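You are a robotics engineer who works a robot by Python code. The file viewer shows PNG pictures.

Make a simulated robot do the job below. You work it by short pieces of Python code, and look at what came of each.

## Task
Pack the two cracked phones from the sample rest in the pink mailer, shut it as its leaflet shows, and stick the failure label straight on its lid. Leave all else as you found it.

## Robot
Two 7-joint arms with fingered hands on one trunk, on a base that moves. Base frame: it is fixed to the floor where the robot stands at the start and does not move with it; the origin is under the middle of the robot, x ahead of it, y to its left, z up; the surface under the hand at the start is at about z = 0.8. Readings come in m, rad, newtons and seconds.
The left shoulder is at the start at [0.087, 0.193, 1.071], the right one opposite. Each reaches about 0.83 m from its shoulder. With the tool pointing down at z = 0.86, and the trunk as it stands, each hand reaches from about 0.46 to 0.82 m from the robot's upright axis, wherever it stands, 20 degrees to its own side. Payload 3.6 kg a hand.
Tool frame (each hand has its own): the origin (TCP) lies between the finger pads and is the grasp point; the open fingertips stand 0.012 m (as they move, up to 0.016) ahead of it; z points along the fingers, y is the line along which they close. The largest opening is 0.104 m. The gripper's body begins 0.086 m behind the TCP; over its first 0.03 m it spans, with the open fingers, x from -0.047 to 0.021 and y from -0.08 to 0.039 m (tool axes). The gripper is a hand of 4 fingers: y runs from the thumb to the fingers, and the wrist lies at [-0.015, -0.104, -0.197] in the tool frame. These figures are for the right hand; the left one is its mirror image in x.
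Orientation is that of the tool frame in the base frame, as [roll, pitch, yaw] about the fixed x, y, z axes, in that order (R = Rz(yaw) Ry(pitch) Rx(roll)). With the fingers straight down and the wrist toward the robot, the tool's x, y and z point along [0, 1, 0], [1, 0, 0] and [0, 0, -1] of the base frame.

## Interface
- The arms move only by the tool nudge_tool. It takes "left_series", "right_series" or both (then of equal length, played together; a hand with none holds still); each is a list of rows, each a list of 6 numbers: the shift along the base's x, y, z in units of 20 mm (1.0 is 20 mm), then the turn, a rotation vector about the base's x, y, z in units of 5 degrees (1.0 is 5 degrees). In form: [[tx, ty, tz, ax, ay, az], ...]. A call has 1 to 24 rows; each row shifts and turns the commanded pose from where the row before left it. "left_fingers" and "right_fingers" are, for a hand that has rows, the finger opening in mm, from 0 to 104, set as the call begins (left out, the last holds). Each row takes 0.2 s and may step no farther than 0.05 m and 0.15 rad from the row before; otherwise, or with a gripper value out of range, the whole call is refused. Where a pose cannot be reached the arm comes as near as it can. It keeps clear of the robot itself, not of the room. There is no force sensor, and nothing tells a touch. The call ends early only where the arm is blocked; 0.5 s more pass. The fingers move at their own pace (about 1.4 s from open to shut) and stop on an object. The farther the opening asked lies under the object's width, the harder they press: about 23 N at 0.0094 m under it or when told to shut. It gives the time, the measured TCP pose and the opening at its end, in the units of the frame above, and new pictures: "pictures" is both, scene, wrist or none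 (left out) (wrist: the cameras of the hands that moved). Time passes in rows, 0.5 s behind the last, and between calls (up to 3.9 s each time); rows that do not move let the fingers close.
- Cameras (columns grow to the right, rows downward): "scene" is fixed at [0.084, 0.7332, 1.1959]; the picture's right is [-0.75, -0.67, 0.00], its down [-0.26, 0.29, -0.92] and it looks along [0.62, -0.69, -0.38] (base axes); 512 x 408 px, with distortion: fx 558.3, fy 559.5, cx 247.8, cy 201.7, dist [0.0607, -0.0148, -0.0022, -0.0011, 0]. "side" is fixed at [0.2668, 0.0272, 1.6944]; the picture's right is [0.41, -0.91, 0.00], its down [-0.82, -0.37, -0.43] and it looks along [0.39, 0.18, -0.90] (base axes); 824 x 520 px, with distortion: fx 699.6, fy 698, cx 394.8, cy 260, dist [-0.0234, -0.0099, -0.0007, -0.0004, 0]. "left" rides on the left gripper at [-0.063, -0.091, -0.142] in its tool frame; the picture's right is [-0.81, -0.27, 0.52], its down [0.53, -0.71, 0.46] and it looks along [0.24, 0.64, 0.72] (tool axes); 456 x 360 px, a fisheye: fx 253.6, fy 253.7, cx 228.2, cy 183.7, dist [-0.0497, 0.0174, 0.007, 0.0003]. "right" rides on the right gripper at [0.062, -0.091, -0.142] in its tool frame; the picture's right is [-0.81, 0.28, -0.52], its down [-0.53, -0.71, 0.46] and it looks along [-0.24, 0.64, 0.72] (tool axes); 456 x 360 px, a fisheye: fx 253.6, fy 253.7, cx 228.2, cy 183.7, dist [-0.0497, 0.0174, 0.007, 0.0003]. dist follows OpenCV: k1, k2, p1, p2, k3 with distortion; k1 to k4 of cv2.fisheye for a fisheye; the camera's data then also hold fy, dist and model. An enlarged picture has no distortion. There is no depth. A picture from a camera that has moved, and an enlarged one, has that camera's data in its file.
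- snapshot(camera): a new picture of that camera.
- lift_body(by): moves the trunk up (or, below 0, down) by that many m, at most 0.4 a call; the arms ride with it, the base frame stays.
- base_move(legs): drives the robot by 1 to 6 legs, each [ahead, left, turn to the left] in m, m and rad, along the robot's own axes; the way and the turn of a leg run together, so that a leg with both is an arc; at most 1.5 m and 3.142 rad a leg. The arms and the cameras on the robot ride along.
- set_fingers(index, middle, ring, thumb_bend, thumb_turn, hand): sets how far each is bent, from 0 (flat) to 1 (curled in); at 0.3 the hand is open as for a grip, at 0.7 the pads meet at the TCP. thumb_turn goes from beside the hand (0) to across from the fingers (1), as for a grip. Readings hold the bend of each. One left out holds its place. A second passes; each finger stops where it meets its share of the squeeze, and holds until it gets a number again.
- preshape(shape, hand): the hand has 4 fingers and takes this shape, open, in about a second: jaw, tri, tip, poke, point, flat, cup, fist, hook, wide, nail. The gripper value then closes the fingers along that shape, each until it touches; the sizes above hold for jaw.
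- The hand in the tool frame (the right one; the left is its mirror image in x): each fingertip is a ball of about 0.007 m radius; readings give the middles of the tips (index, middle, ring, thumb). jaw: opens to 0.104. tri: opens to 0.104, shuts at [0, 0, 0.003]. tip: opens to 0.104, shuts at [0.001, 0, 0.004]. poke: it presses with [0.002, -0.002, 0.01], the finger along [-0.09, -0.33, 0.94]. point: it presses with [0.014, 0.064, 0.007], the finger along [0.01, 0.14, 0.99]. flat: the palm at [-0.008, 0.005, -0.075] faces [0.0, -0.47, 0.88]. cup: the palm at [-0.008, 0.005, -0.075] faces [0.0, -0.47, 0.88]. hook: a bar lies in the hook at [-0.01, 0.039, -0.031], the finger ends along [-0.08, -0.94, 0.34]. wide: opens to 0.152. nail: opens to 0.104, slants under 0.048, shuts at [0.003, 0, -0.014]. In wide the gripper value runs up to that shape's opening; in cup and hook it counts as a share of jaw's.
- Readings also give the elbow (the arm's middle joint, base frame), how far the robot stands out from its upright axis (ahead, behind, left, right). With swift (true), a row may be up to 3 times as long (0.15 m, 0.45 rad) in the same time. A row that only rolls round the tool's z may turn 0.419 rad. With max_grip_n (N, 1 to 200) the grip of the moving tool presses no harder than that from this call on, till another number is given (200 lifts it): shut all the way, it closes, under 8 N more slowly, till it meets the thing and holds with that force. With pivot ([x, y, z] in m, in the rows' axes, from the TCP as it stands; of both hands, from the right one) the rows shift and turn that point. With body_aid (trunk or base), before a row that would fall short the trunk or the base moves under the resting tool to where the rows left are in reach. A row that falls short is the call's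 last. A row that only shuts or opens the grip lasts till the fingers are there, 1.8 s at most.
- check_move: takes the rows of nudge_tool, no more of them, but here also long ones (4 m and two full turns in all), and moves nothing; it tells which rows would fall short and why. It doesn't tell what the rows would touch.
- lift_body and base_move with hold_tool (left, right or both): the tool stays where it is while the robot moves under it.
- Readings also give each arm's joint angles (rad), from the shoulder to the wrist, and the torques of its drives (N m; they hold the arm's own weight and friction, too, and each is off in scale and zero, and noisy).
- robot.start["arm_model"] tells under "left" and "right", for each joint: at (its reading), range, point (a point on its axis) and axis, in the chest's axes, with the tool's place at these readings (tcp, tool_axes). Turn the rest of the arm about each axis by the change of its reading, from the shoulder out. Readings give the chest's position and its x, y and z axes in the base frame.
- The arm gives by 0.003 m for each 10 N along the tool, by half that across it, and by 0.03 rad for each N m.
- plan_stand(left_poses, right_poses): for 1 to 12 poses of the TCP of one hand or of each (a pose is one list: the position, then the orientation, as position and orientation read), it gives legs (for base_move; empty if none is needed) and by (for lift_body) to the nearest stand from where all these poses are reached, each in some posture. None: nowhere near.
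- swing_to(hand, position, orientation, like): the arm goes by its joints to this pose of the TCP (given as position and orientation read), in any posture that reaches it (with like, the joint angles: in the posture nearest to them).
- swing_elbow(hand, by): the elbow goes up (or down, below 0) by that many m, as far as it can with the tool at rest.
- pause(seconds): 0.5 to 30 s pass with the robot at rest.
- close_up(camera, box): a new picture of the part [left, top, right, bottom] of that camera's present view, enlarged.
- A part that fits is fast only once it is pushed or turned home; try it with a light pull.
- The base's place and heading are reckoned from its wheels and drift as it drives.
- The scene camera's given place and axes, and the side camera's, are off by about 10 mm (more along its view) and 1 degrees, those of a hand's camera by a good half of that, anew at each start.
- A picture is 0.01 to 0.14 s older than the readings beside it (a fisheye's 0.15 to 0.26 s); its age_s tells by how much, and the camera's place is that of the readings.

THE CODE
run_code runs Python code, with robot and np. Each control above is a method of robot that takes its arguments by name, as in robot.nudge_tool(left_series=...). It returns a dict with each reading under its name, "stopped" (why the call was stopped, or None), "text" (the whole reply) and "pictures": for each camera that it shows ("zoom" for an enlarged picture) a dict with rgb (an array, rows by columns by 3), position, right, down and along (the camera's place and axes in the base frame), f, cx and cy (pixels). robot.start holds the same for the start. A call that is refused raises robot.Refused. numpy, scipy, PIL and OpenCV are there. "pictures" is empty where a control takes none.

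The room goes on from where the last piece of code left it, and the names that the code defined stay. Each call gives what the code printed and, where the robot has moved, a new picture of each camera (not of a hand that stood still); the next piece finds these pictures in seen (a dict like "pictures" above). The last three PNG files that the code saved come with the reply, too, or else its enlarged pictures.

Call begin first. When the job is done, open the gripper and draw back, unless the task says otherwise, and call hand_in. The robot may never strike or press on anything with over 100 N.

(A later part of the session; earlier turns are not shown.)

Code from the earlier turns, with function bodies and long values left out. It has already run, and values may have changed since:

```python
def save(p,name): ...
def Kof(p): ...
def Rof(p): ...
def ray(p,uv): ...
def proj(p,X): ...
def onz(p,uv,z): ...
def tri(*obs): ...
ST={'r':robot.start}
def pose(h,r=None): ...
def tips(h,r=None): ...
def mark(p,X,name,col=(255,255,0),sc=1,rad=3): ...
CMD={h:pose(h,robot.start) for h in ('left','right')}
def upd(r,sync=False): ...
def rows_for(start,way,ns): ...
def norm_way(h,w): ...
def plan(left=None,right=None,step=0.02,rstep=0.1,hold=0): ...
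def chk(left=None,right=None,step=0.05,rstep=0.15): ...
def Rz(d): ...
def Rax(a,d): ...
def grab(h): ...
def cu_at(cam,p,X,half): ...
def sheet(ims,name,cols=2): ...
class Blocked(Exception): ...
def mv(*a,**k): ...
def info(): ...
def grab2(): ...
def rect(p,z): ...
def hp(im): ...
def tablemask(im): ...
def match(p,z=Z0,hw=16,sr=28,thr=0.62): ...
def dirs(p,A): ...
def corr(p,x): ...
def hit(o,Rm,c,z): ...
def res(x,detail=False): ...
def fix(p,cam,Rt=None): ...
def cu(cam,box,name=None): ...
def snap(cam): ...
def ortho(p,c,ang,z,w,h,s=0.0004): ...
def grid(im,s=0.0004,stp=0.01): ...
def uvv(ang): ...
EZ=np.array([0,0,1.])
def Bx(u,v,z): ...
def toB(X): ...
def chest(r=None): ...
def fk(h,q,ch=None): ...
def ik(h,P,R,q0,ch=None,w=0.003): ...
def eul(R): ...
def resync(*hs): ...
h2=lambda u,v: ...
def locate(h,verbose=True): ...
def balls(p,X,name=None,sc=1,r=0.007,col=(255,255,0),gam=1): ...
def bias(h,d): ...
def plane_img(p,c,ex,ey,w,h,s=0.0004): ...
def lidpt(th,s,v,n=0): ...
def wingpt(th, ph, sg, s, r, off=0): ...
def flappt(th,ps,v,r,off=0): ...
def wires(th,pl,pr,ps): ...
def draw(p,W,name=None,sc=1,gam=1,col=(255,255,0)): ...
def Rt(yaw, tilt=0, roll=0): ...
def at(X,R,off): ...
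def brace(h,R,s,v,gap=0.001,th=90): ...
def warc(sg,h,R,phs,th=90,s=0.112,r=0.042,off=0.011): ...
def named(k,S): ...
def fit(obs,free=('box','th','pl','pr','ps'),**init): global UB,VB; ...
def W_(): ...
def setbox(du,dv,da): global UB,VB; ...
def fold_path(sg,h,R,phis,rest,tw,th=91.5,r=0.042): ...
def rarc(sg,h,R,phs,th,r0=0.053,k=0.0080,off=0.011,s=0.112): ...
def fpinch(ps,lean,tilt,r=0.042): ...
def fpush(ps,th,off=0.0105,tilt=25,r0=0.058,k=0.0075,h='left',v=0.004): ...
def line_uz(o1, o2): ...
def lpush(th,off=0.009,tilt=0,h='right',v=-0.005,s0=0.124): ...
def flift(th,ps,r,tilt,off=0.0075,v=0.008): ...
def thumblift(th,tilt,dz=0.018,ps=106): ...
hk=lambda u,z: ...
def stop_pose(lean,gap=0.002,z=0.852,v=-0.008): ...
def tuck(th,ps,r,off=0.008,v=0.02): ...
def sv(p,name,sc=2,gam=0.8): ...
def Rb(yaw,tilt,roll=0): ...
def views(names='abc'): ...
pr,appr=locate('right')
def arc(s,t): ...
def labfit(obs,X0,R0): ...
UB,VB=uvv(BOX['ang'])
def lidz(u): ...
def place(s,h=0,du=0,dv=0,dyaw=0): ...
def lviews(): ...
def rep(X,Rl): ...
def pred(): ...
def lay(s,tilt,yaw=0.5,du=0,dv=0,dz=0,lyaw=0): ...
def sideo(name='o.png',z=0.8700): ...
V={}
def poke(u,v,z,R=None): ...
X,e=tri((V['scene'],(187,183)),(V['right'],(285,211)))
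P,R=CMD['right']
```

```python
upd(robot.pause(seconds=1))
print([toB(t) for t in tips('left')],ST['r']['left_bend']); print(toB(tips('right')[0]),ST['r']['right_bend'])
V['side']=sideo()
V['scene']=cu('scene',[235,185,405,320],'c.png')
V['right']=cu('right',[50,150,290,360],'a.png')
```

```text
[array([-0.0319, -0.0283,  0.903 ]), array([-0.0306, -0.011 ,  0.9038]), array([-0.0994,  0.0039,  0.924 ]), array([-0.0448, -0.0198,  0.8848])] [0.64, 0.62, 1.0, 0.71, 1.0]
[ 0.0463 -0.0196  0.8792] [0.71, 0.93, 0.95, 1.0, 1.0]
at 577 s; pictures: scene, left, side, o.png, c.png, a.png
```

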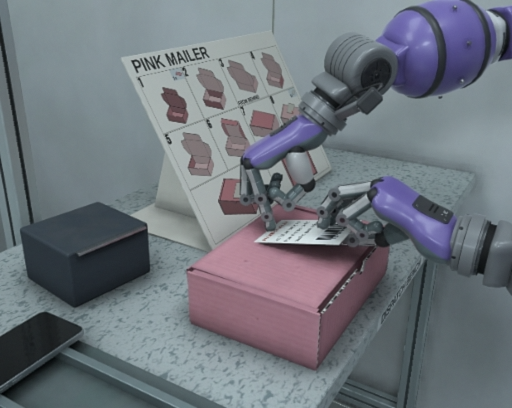

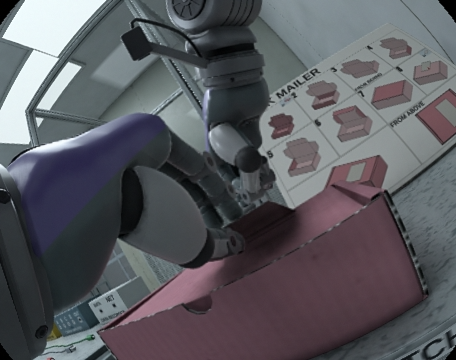

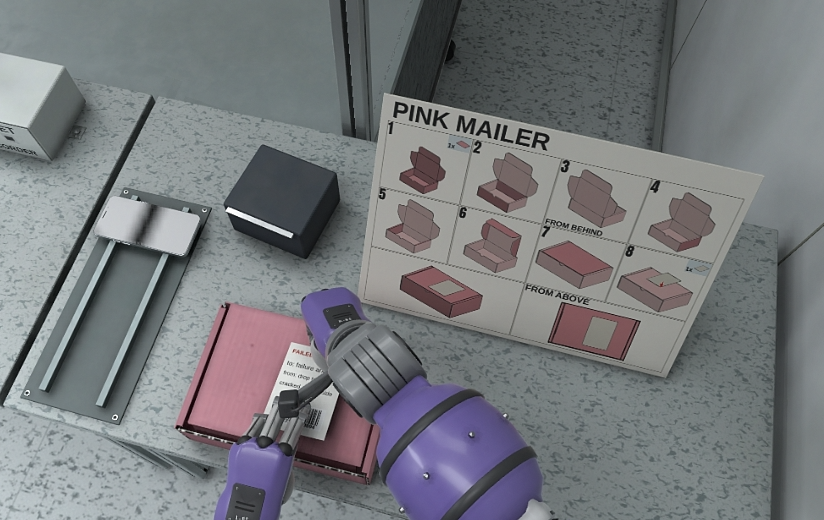

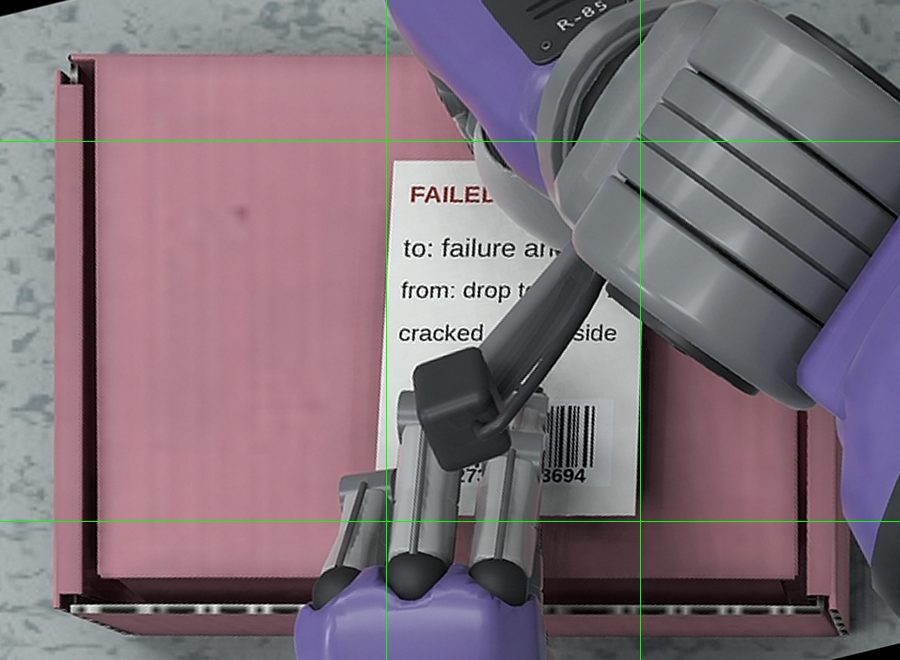

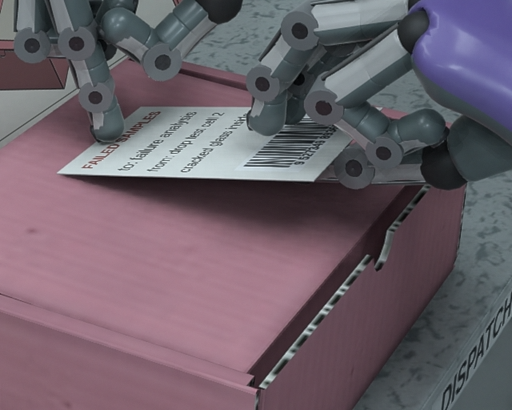

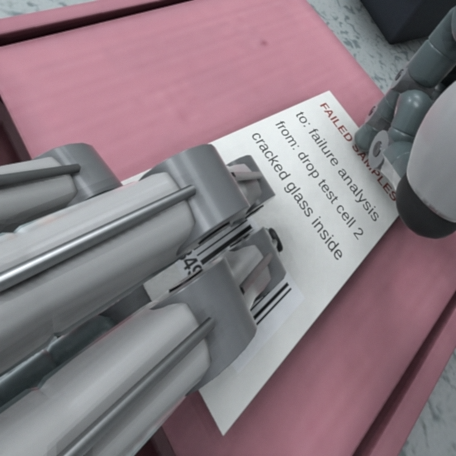

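```python
d=0.0055*UB+0.002*VB
Pl,Rl_=CMD['left']; Pr,Rr=CMD['right']
mv(left=(Pl+d-0.001*EZ,Rl_),right=(Pr+d,Rr),step=0.0012,hold=1)
print([toB(t) for t in tips('left')],ST['r']['left_bend']); print(toB(tips('right')[0]),ST['r']['right_bend'])
V['side']=sideo()
V['scene']=cu('scene',[235,185,405,320],'c.png')
V['right']=cu('right',[50,150,290,360],'a.png')
```

```text
left at [0.4007 0.2038 0.8909] err mm [2.  0.8 0.7] rot err deg [ 0.1 -0.8  0.2] grip 0.0158
right at [0.4864 0.2186 0.8806] err mm [-0.7  0.3 -2. ] rot err deg [ 0.5 -0.1  0.2] grip 0.0
[array([-0.0191, -0.0238,  0.9089]), array([-0.0194, -0.007 ,  0.9081]), array([-0.092 ,  0.0056,  0.9225]), array([-0.0372, -0.0181,  0.8835])] [0.57, 0.57, 1.0, 0.74, 1.0]
[ 0.051  -0.0167  0.8782] [0.71, 0.93, 0.95, 1.0, 1.0]
at 579 s; pictures: scene, right, left, side, o.png, c.png, a.png
```

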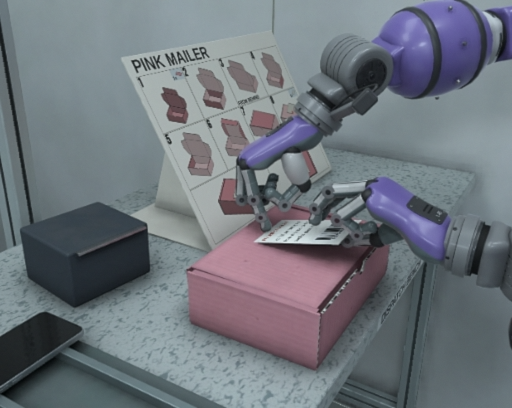

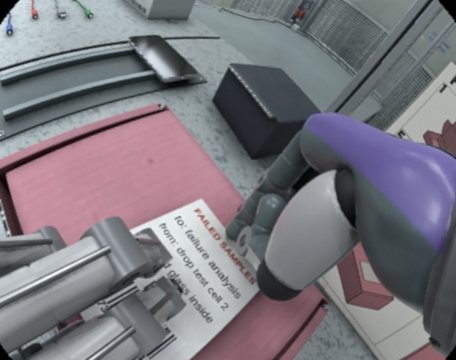

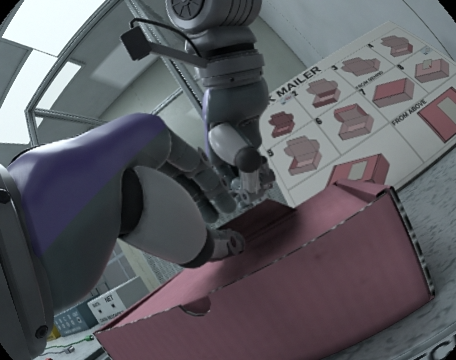

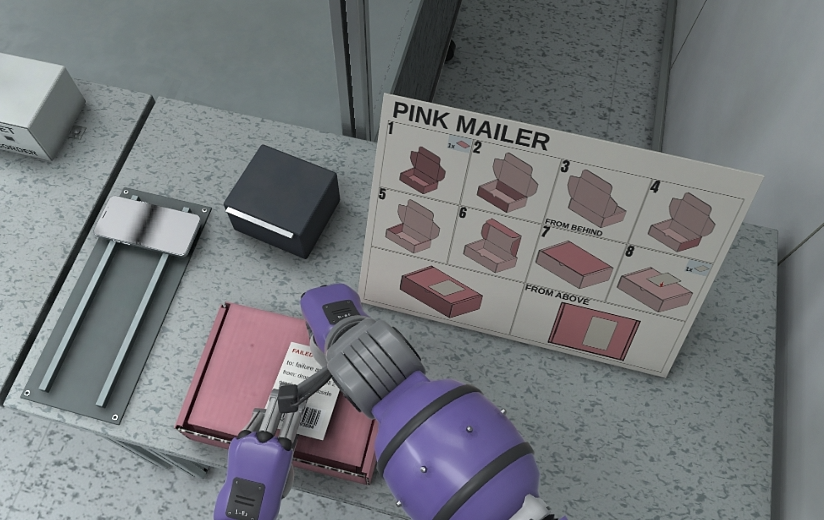

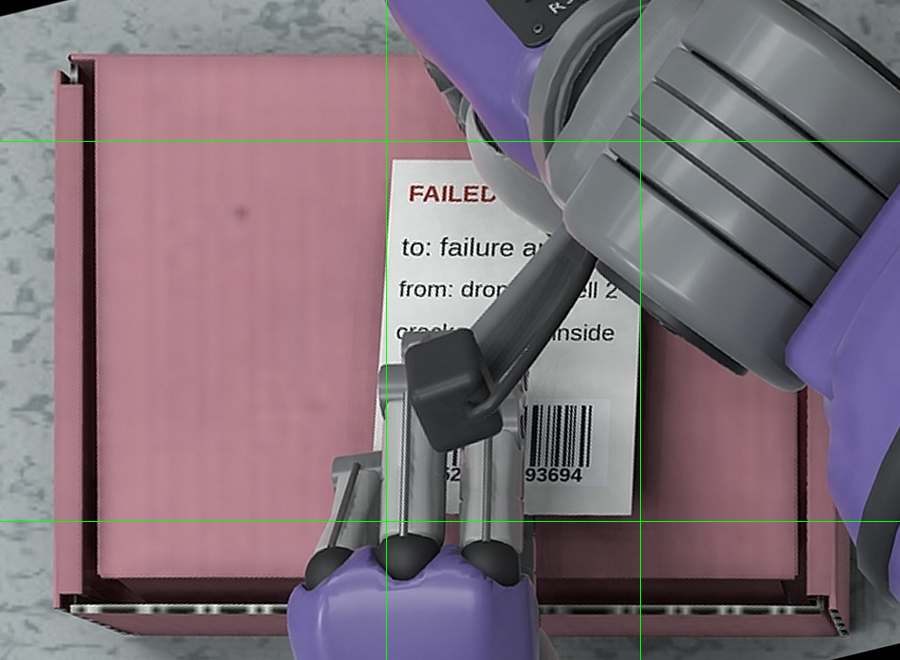

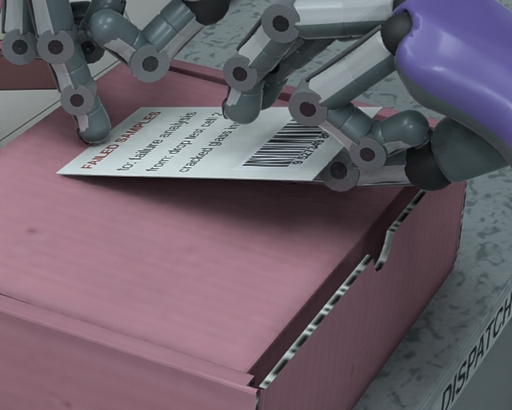

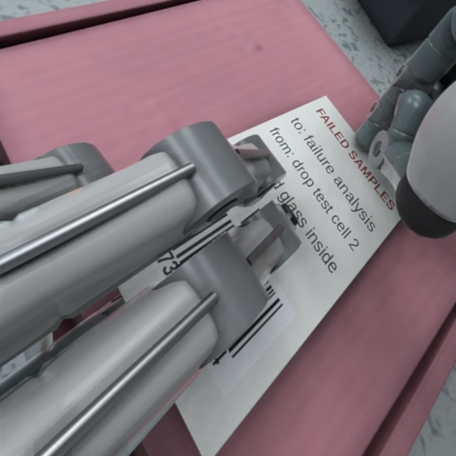

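```python
Pr,Rr=CMD['right']
mv(right=(Pr+0.012*EZ,Rr),step=0.003,hold=1)
p0=sideo('o0.png')
Pl,Rl_=CMD['left']
mv(left=(Pl-0.007*UB-0.001*VB,Rl_),step=0.0015,hold=1)
print([toB(t) for t in tips('left')],ST['r']['left_bend']); print(toB(tips('right')[0]),ST['r']['right_bend'])
V['side']=sideo()
V['scene']=cu('scene',[235,185,405,320],'c.png')
V['left']=cu('left',[180,150,340,310],'a.png')
```

```text
right at [0.4893 0.219  0.8912] err mm [ 2.2  0.7 -3.4] rot err deg [ 0.5 -0.1  0.2] grip 0.0
left at [0.3934 0.2021 0.8897] err mm [ 1.4  1.3 -0.5] rot err deg [ 0.2 -0.6  0.4] grip 0.0162
[array([-0.0266, -0.0241,  0.9077]), array([-0.0269, -0.0073,  0.9069]), array([-0.0994,  0.0052,  0.9215]), array([-0.0447, -0.0184,  0.8823])] [0.57, 0.57, 1.0, 0.74, 1.0]
[ 0.0529 -0.0178  0.8888] [0.71, 0.93, 0.95, 1.0, 1.0]
at 582 s; pictures: scene, right, left, side, o.png, c.png, a.png
```

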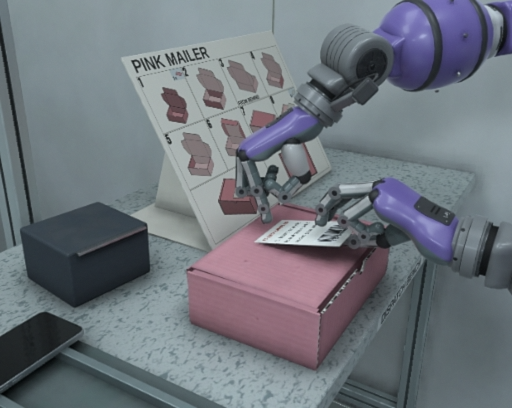

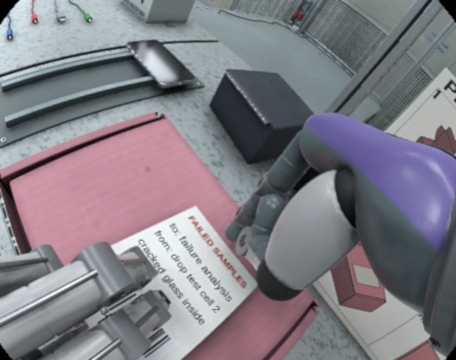

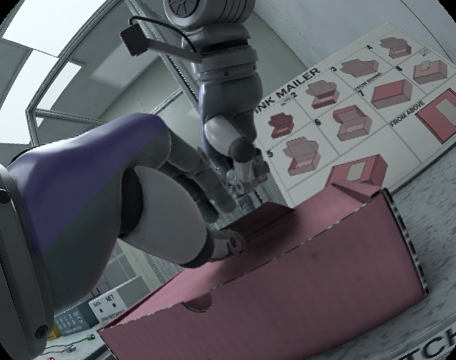

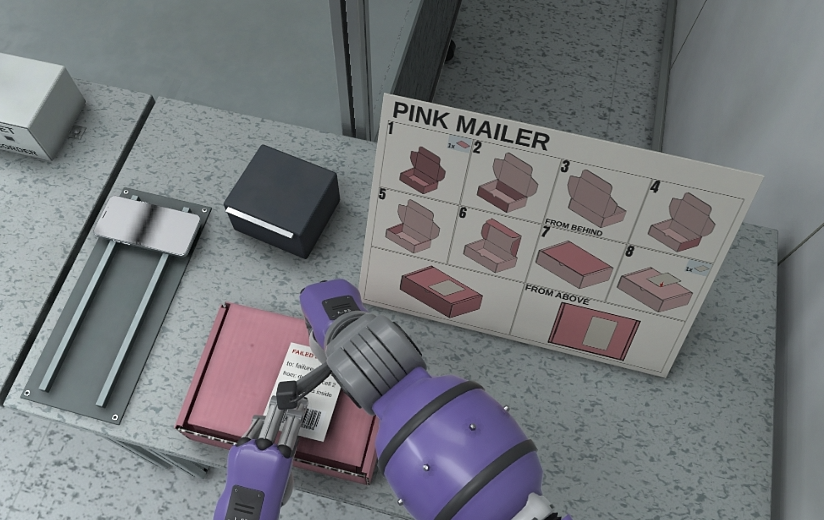

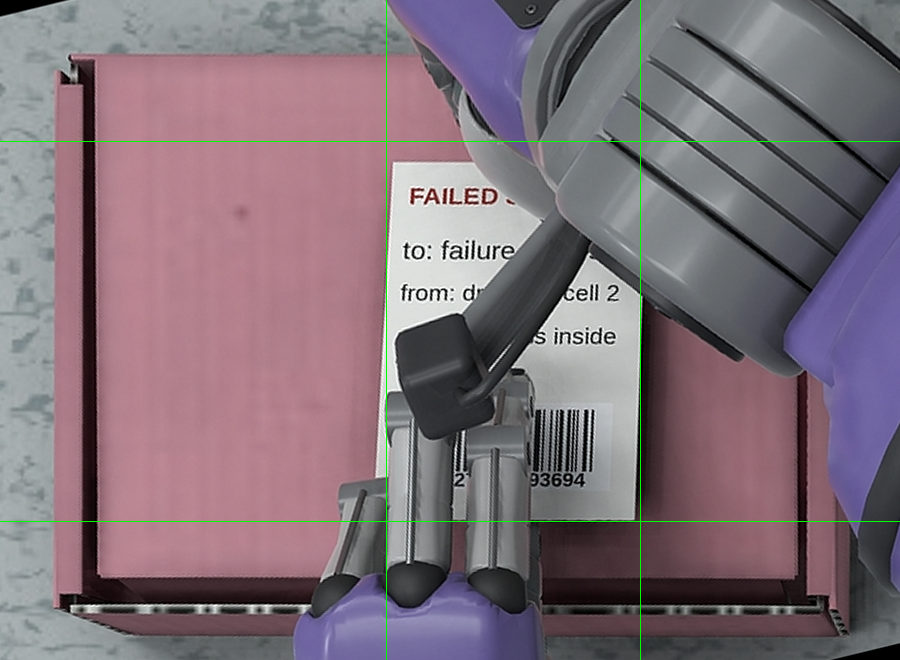

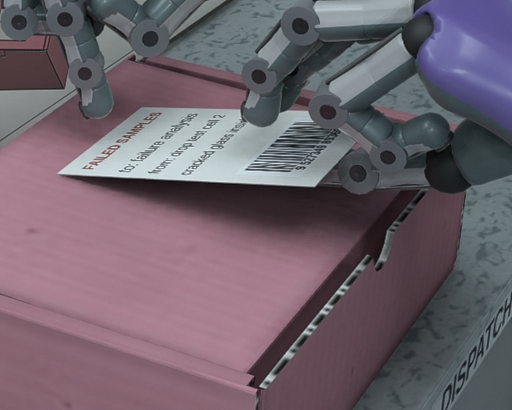

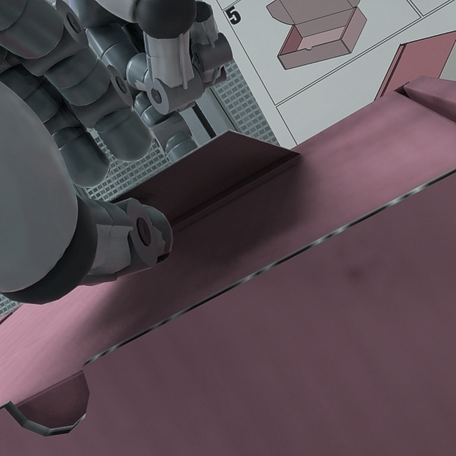

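```python
mv(right=[poke(0.05,-0.04,0.92),poke(0.03,-0.15,0.95)],step=0.012,hold=1)
upd(robot.set_fingers(index=0.76,middle=0.76,hand='left'))
for i in range(3):
    upd(robot.pause(seconds=1)); print(ST['r']['left_bend'],ST['r']['left_fingertips'])
V['side']=sideo()
V['scene']=cu('scene',[235,185,405,320],'c.png')
V['left']=cu('left',[180,150,340,310],'a.png')
```

```text
right at [0.4897 0.082  0.9514] err mm [ 0.4 -0.9 -2. ] rot err deg [ 0.5 -0.1  0.2] grip 0.0
[0.72, 0.72, 1.0, 0.7, 1.0] [[-0.007, 0.0079, -0.0001], [0.0112, 0.0071, -0.0034], [0.0245, -0.0058, -0.0639], [0.0002, -0.0083, 0.0027]]
[0.72, 0.73, 1.0, 0.7, 1.0] [[-0.0062, 0.0037, -0.0013], [0.0103, 0.0037, -0.0042], [0.0245, -0.0058, -0.0639], [0.0002, -0.009, 0.0034]]
[0.72, 0.73, 1.0, 0.7, 1.0] [[-0.0062, 0.0037, -0.0013], [0.0103, 0.0037, -0.0042], [0.0245, -0.0058, -0.0639], [0.0002, -0.009, 0.0034]]
at 589 s; pictures: scene, right, left, side, o.png, c.png, a.png
```

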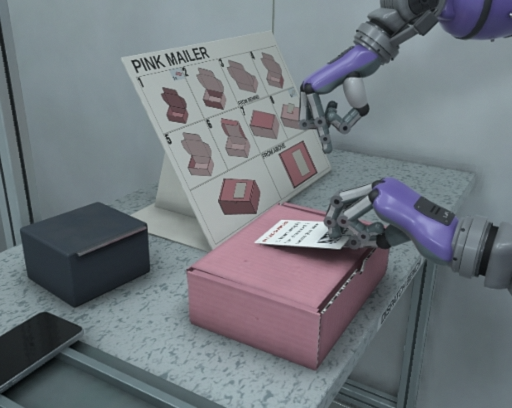

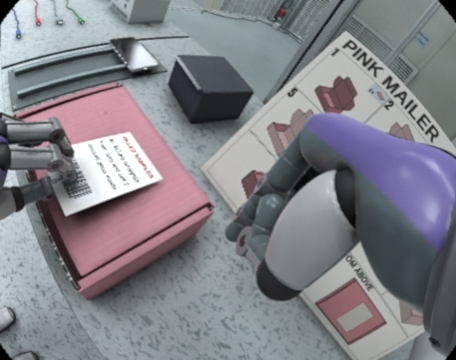

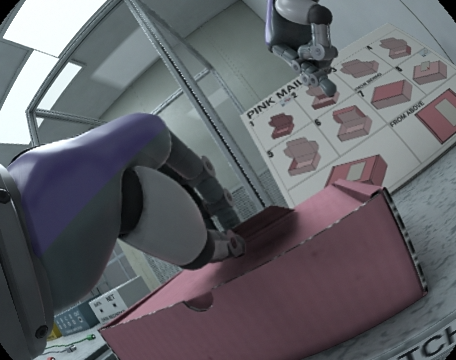

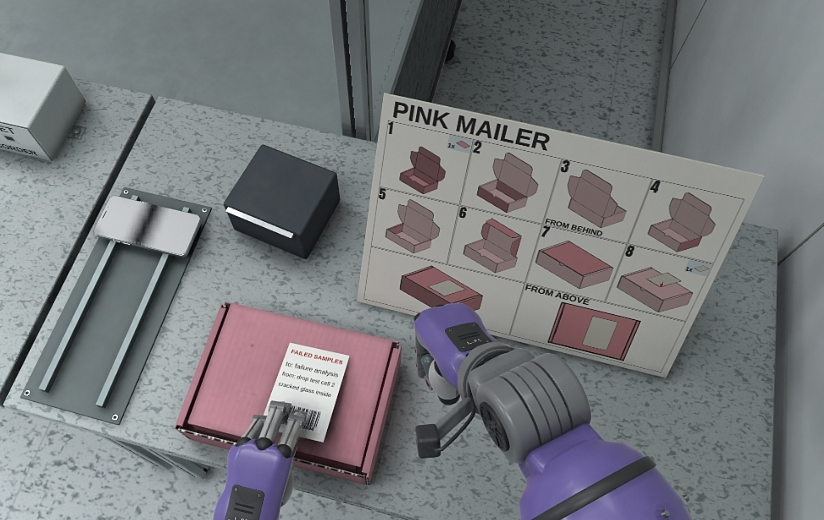

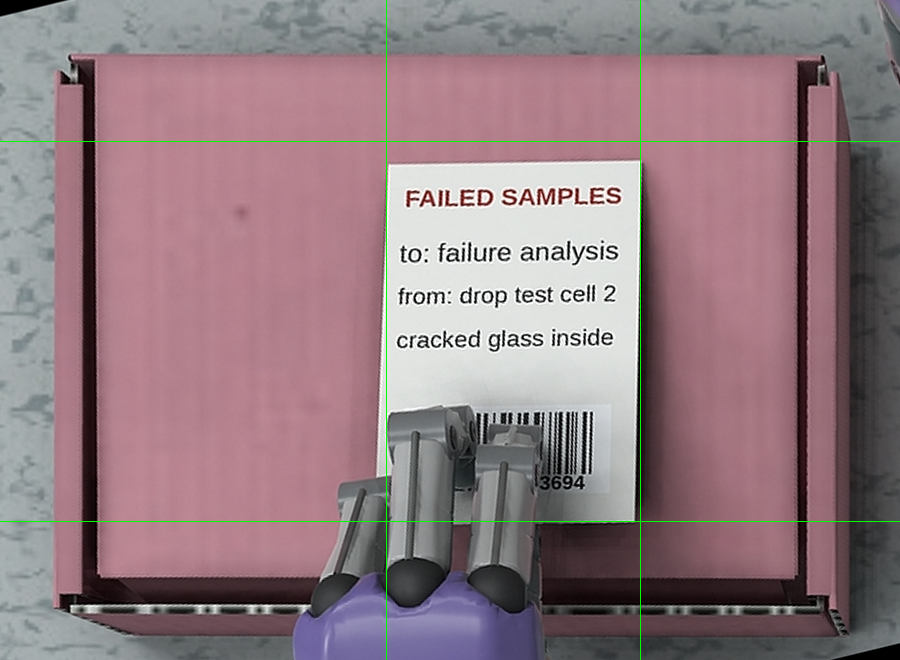

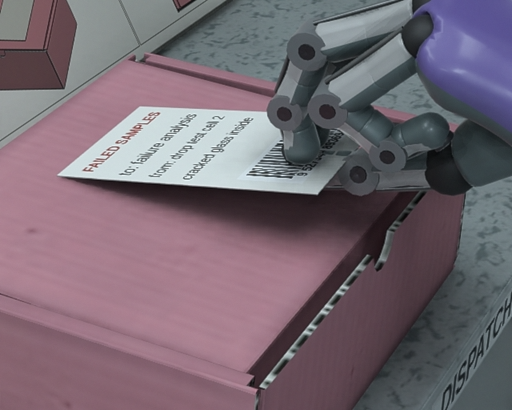

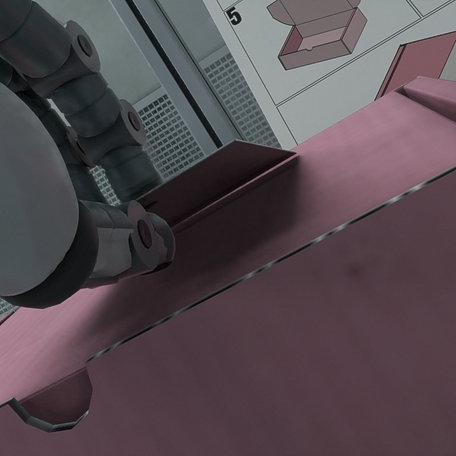

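```python
Pl,Rl_=CMD['left']
mv(left=(Pl+0.0065*UB+0.0005*VB+0.0005*EZ,Rz(-0.5)@Rl_),step=0.0015,hold=2)
print([toB(t) for t in tips('left')],ST['r']['left_bend'])
V['side']=sideo()
V['scene']=cu('scene',[235,185,405,320],'c.png')
V['left']=cu('left',[180,150,340,310],'a.png')
```

```text
left at [0.4002 0.2029 0.8909] err mm [1.9 0.4 0.2] rot err deg [-0.1 -0.4  0.3] grip 0.0002
[array([-0.0354, -0.0251,  0.8947]), array([-0.0379, -0.0086,  0.8963]), array([-0.0923,  0.0054,  0.9228]), array([-0.0389, -0.0188,  0.8816])] [0.72, 0.73, 1.0, 0.7, 1.0]
at 591 s; pictures: scene, left, side, o.png, c.png, a.png
```

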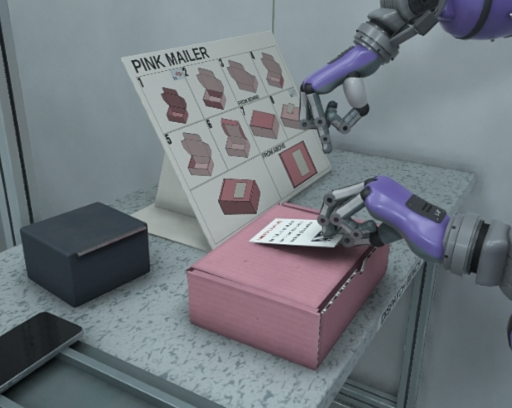

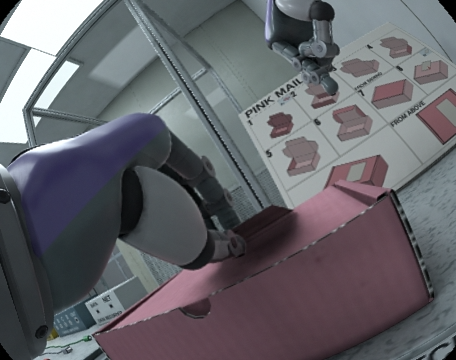

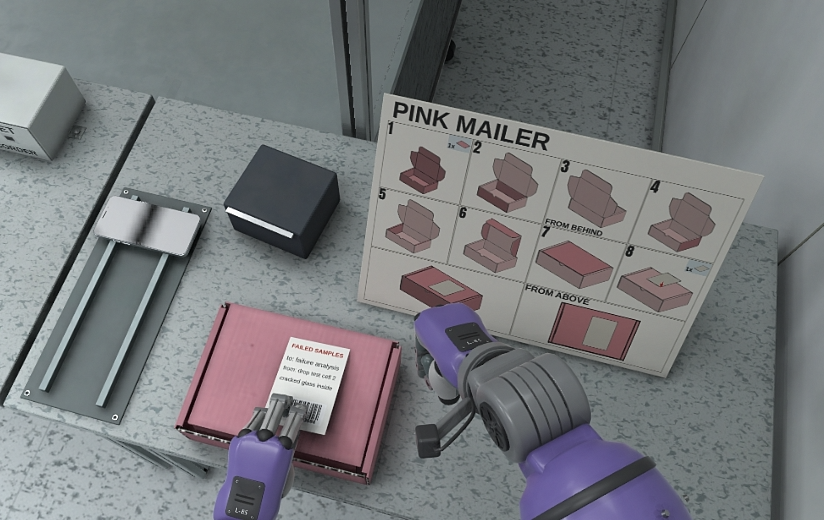

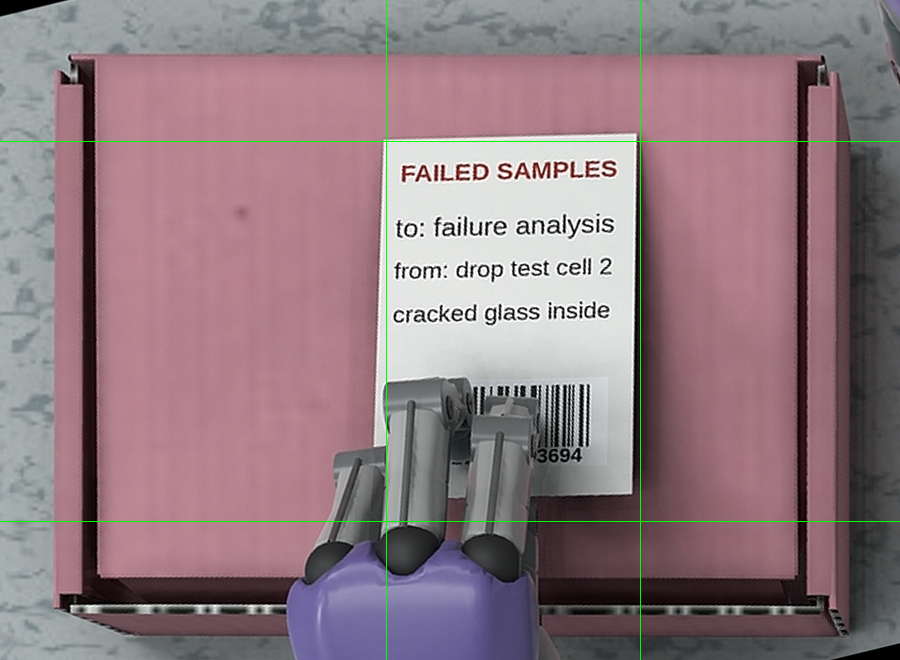

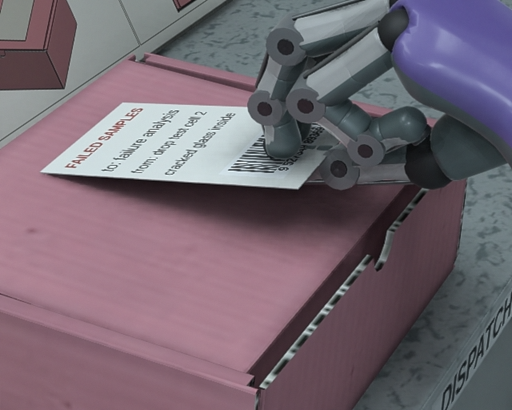

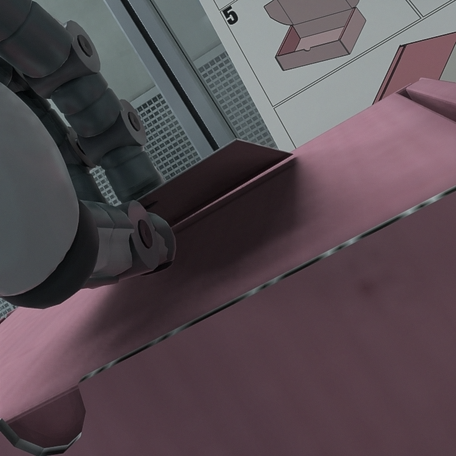

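```python
Pl,Rl_=CMD['left']; c=Bx(0,-0.019,0.88); Q=Rz(-1.2)
mv(left=(c+Q@(Pl-c)-0.0005*UB-0.0005*VB,Q@Rl_),step=0.001,rstep=0.008,hold=2)
print([toB(t) for t in tips('left')],ST['r']['left_bend'])
V['side']=sideo()
V['left']=cu('left',[180,150,340,310],'a.png')
```

```text
left at [0.3989 0.2028 0.8911] err mm [1.2 0.1 0.4] rot err deg [-0.  -0.7  0.2] grip 0.0001
[array([-0.0369, -0.025 ,  0.8949]), array([-0.0389, -0.0085,  0.8965]), array([-0.0931,  0.0068,  0.9228]), array([-0.0402, -0.0186,  0.8818])] [0.73, 0.73, 1.0, 0.7, 1.0]
at 592 s; pictures: scene, side, tmp.png, o.png, a.png
```

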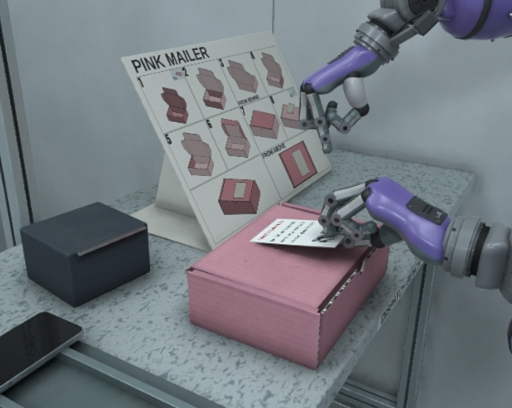

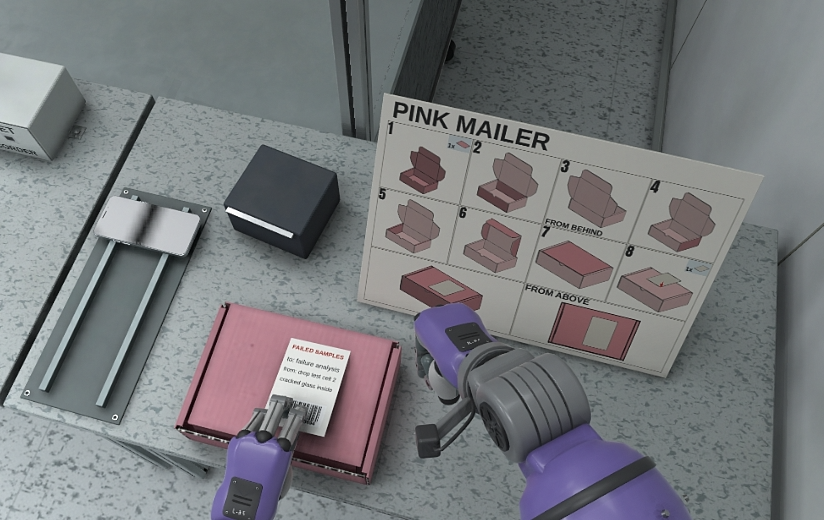

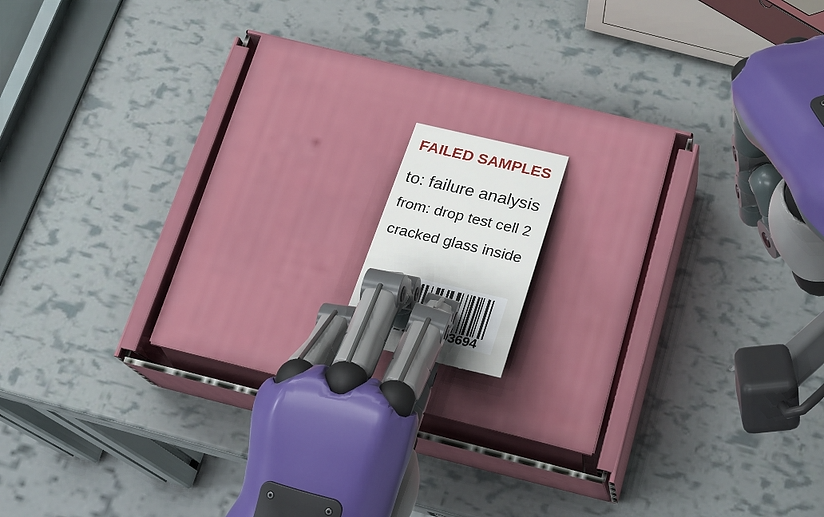

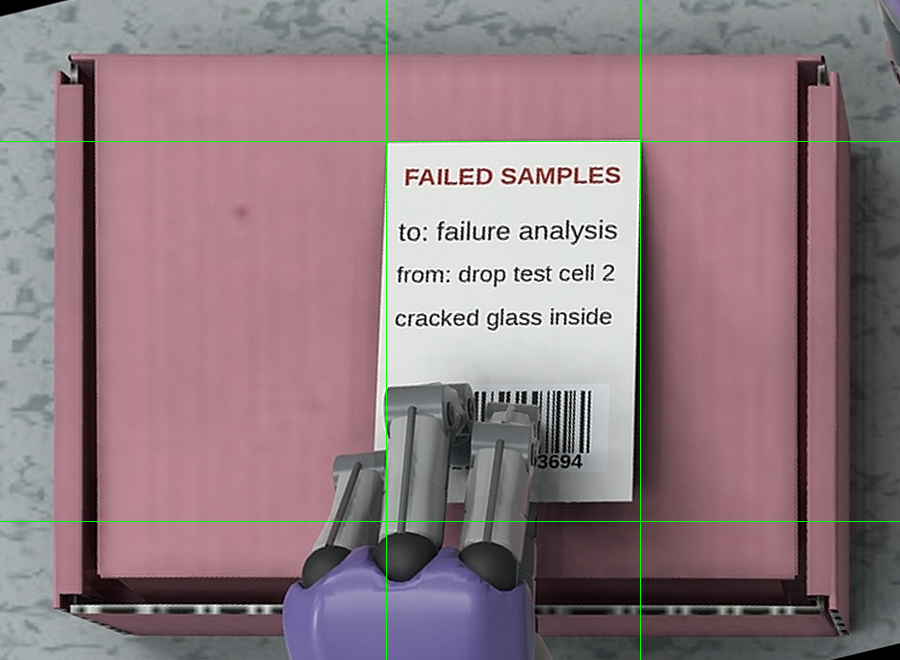

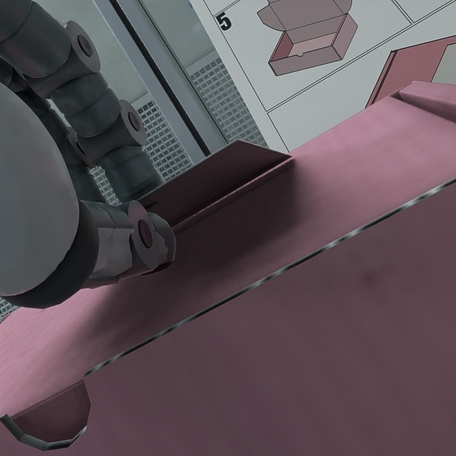

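```python
Pl,Rl_=CMD['left']; c=Bx(0,-0.019,0.88); Q=Rz(-0.8)
mv(left=(c+Q@(Pl-c)+0.001*UB,Q@Rl_),step=0.001,rstep=0.008,hold=2)
sideo('o0.png')
upd(robot.set_fingers(index=0.58,middle=0.58,hand='left'))
upd(robot.pause(seconds=2))
print([toB(t) for t in tips('left')],ST['r']['left_bend'])
V['side']=sideo()
V['left']=cu('left',[180,150,340,310],'a.png')
```

```text
left at [0.4001 0.2052 0.892 ] err mm [1.5 1.8 1.3] rot err deg [ 0.  -0.5  0.5] grip 0.0001
[array([-0.0192, -0.0226,  0.9085]), array([-0.0184, -0.0064,  0.9096]), array([-0.0913,  0.0093,  0.9235]), array([-0.0386, -0.018 ,  0.8822])] [0.57, 0.57, 1.0, 0.73, 1.0]
at 596 s; pictures: scene, left, side, tmp.png, o.png, a.png
```

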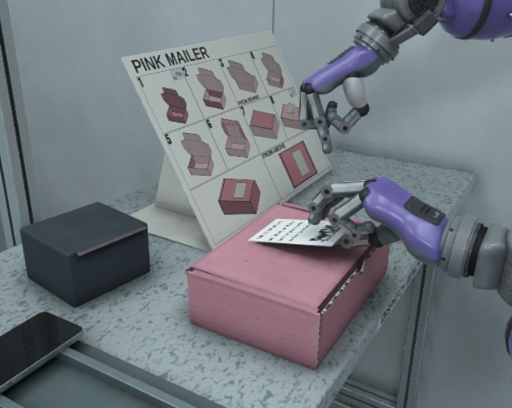

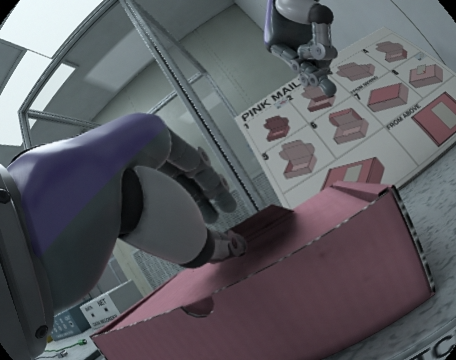

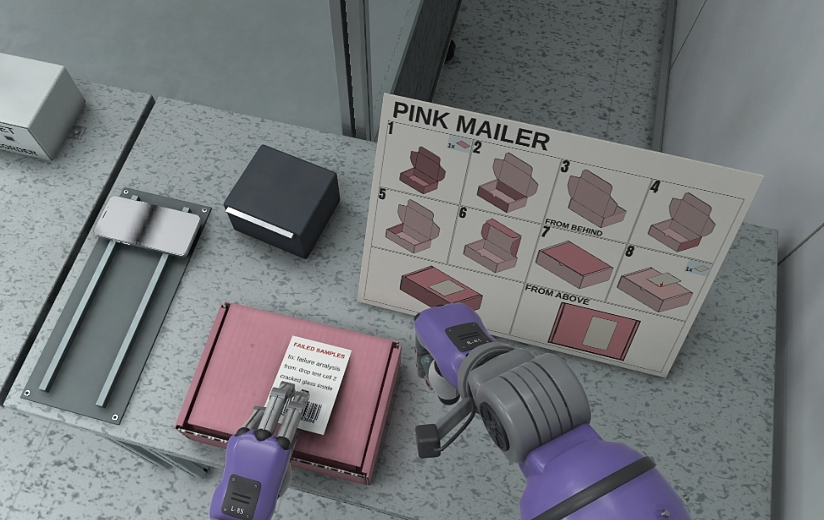

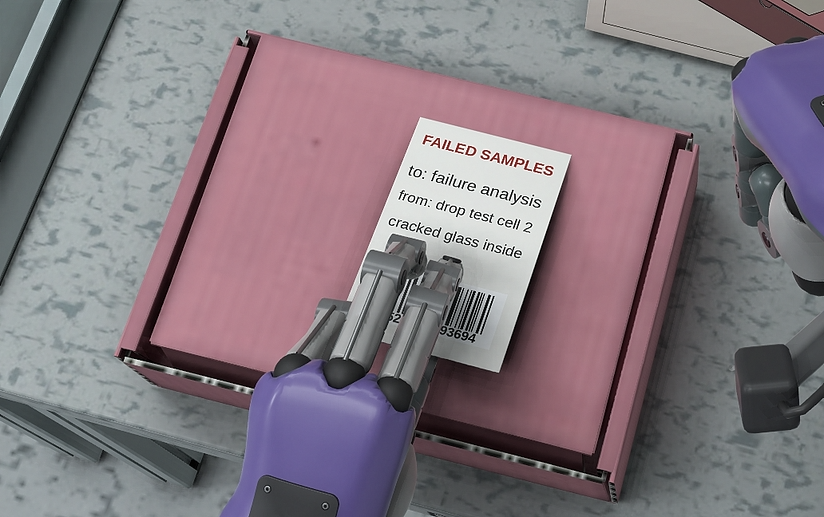

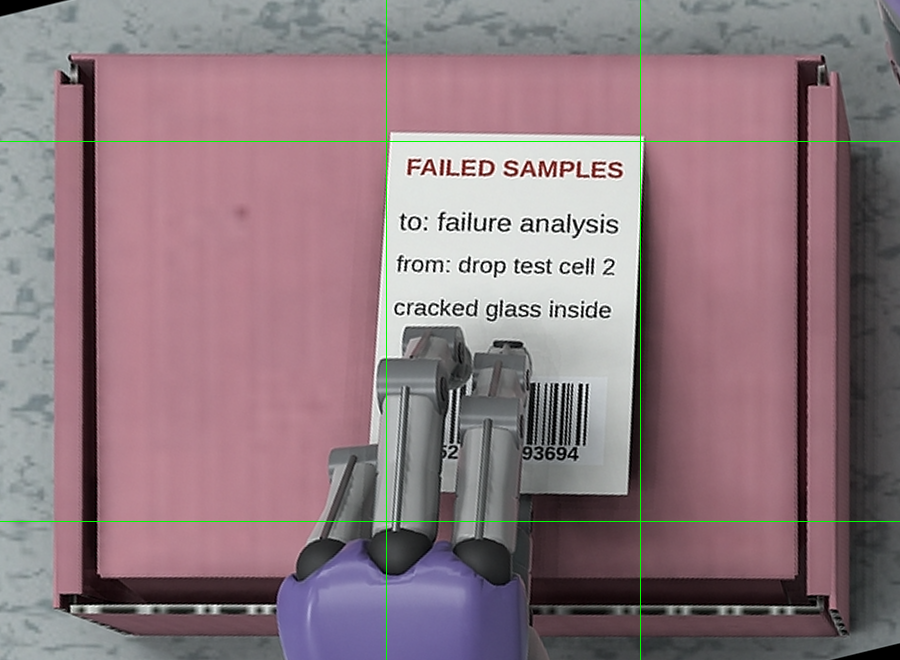

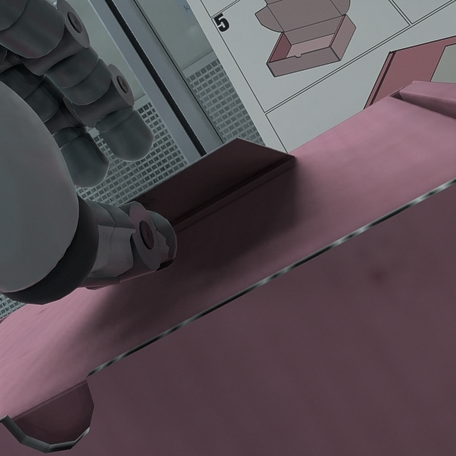

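```python
Pl,Rl_=CMD['left']
mv(left=(Pl-0.009*UB-0.001*EZ-0.001*VB,Rl_),step=0.0015,hold=1)
print([toB(t) for t in tips('left')][3],ST['r']['left_bend'])
V['side']=sideo()
V['scene']=cu('scene',[235,185,405,320],'c.png')
V['left']=cu('left',[180,150,340,310],'a.png')
```

```text
left at [0.3916 0.2021 0.89  ] err mm [1.6 1.3 0.3] rot err deg [ 0.  -0.4  0.4] grip 0.0178
[-0.0474 -0.0194  0.8805] [0.57, 0.57, 1.0, 0.73, 1.0]
at 598 s; pictures: scene, left, side, o.png, c.png, a.png
```

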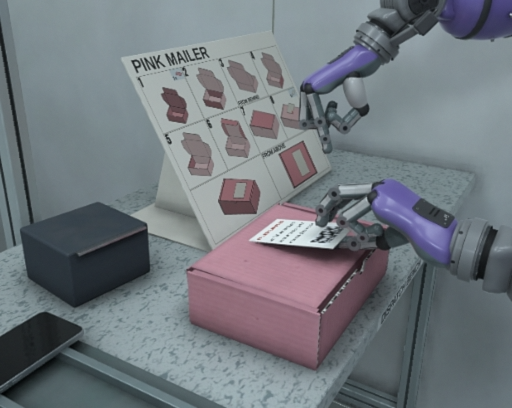

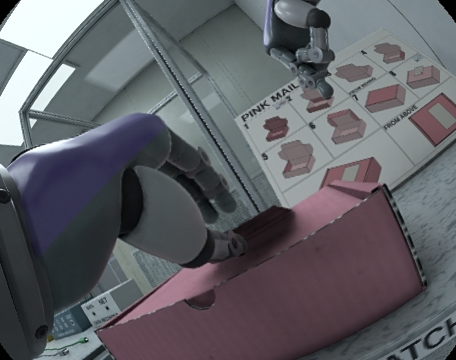

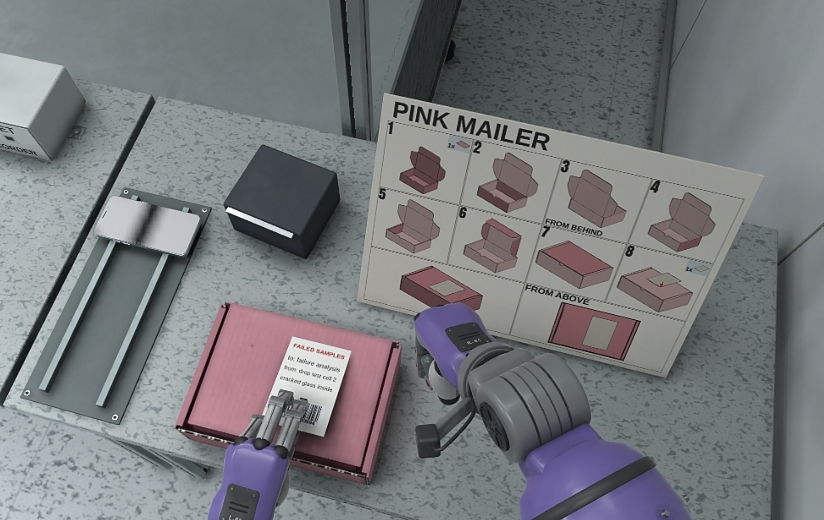

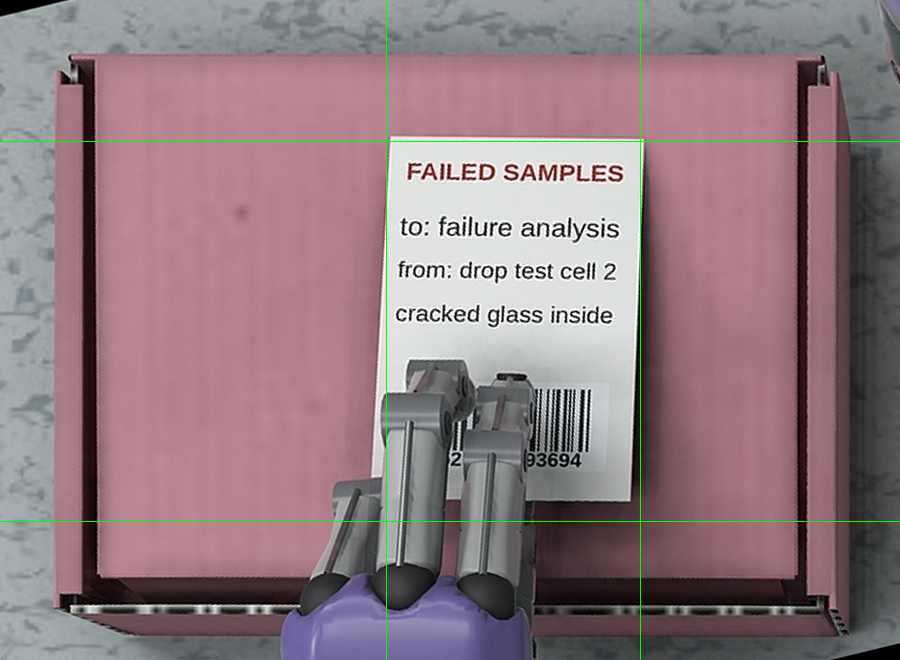

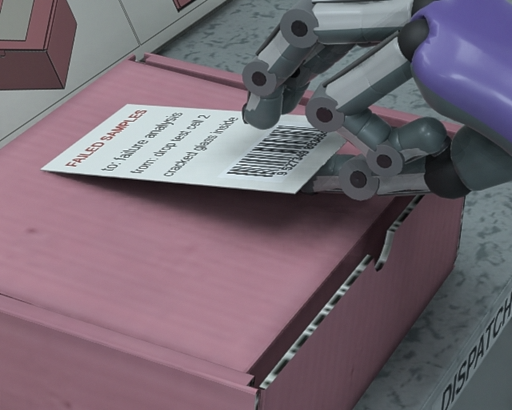

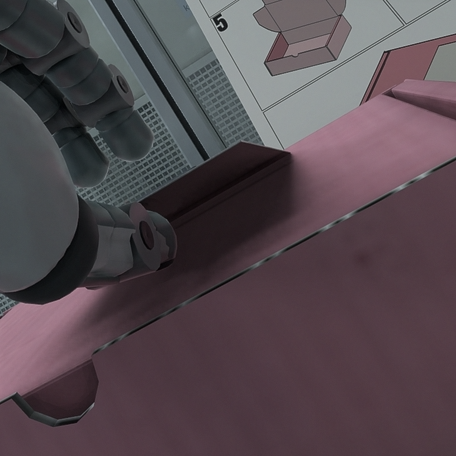

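```python
Pl,Rl_=CMD['left']
mv(left=(Pl-0.022*UB+0.0005*EZ,Rl_),step=0.002,hold=2)
print([toB(t) for t in tips('left')][3],ST['r']['left_bend'])
V['side']=sideo()
V['scene']=cu('scene',[235,185,405,320],'c.png')
V['left']=cu('left',[180,150,340,310],'a.png')
```

```text
left at [0.3702 0.1988 0.891 ] err mm [1.9 2.1 0.8] rot err deg [ 0.  -0.5  0.5] grip 0.0178
[-0.0691 -0.0187  0.8815] [0.57, 0.57, 1.0, 0.73, 1.0]
at 601 s; pictures: scene, left, side, o.png, c.png, a.png
```

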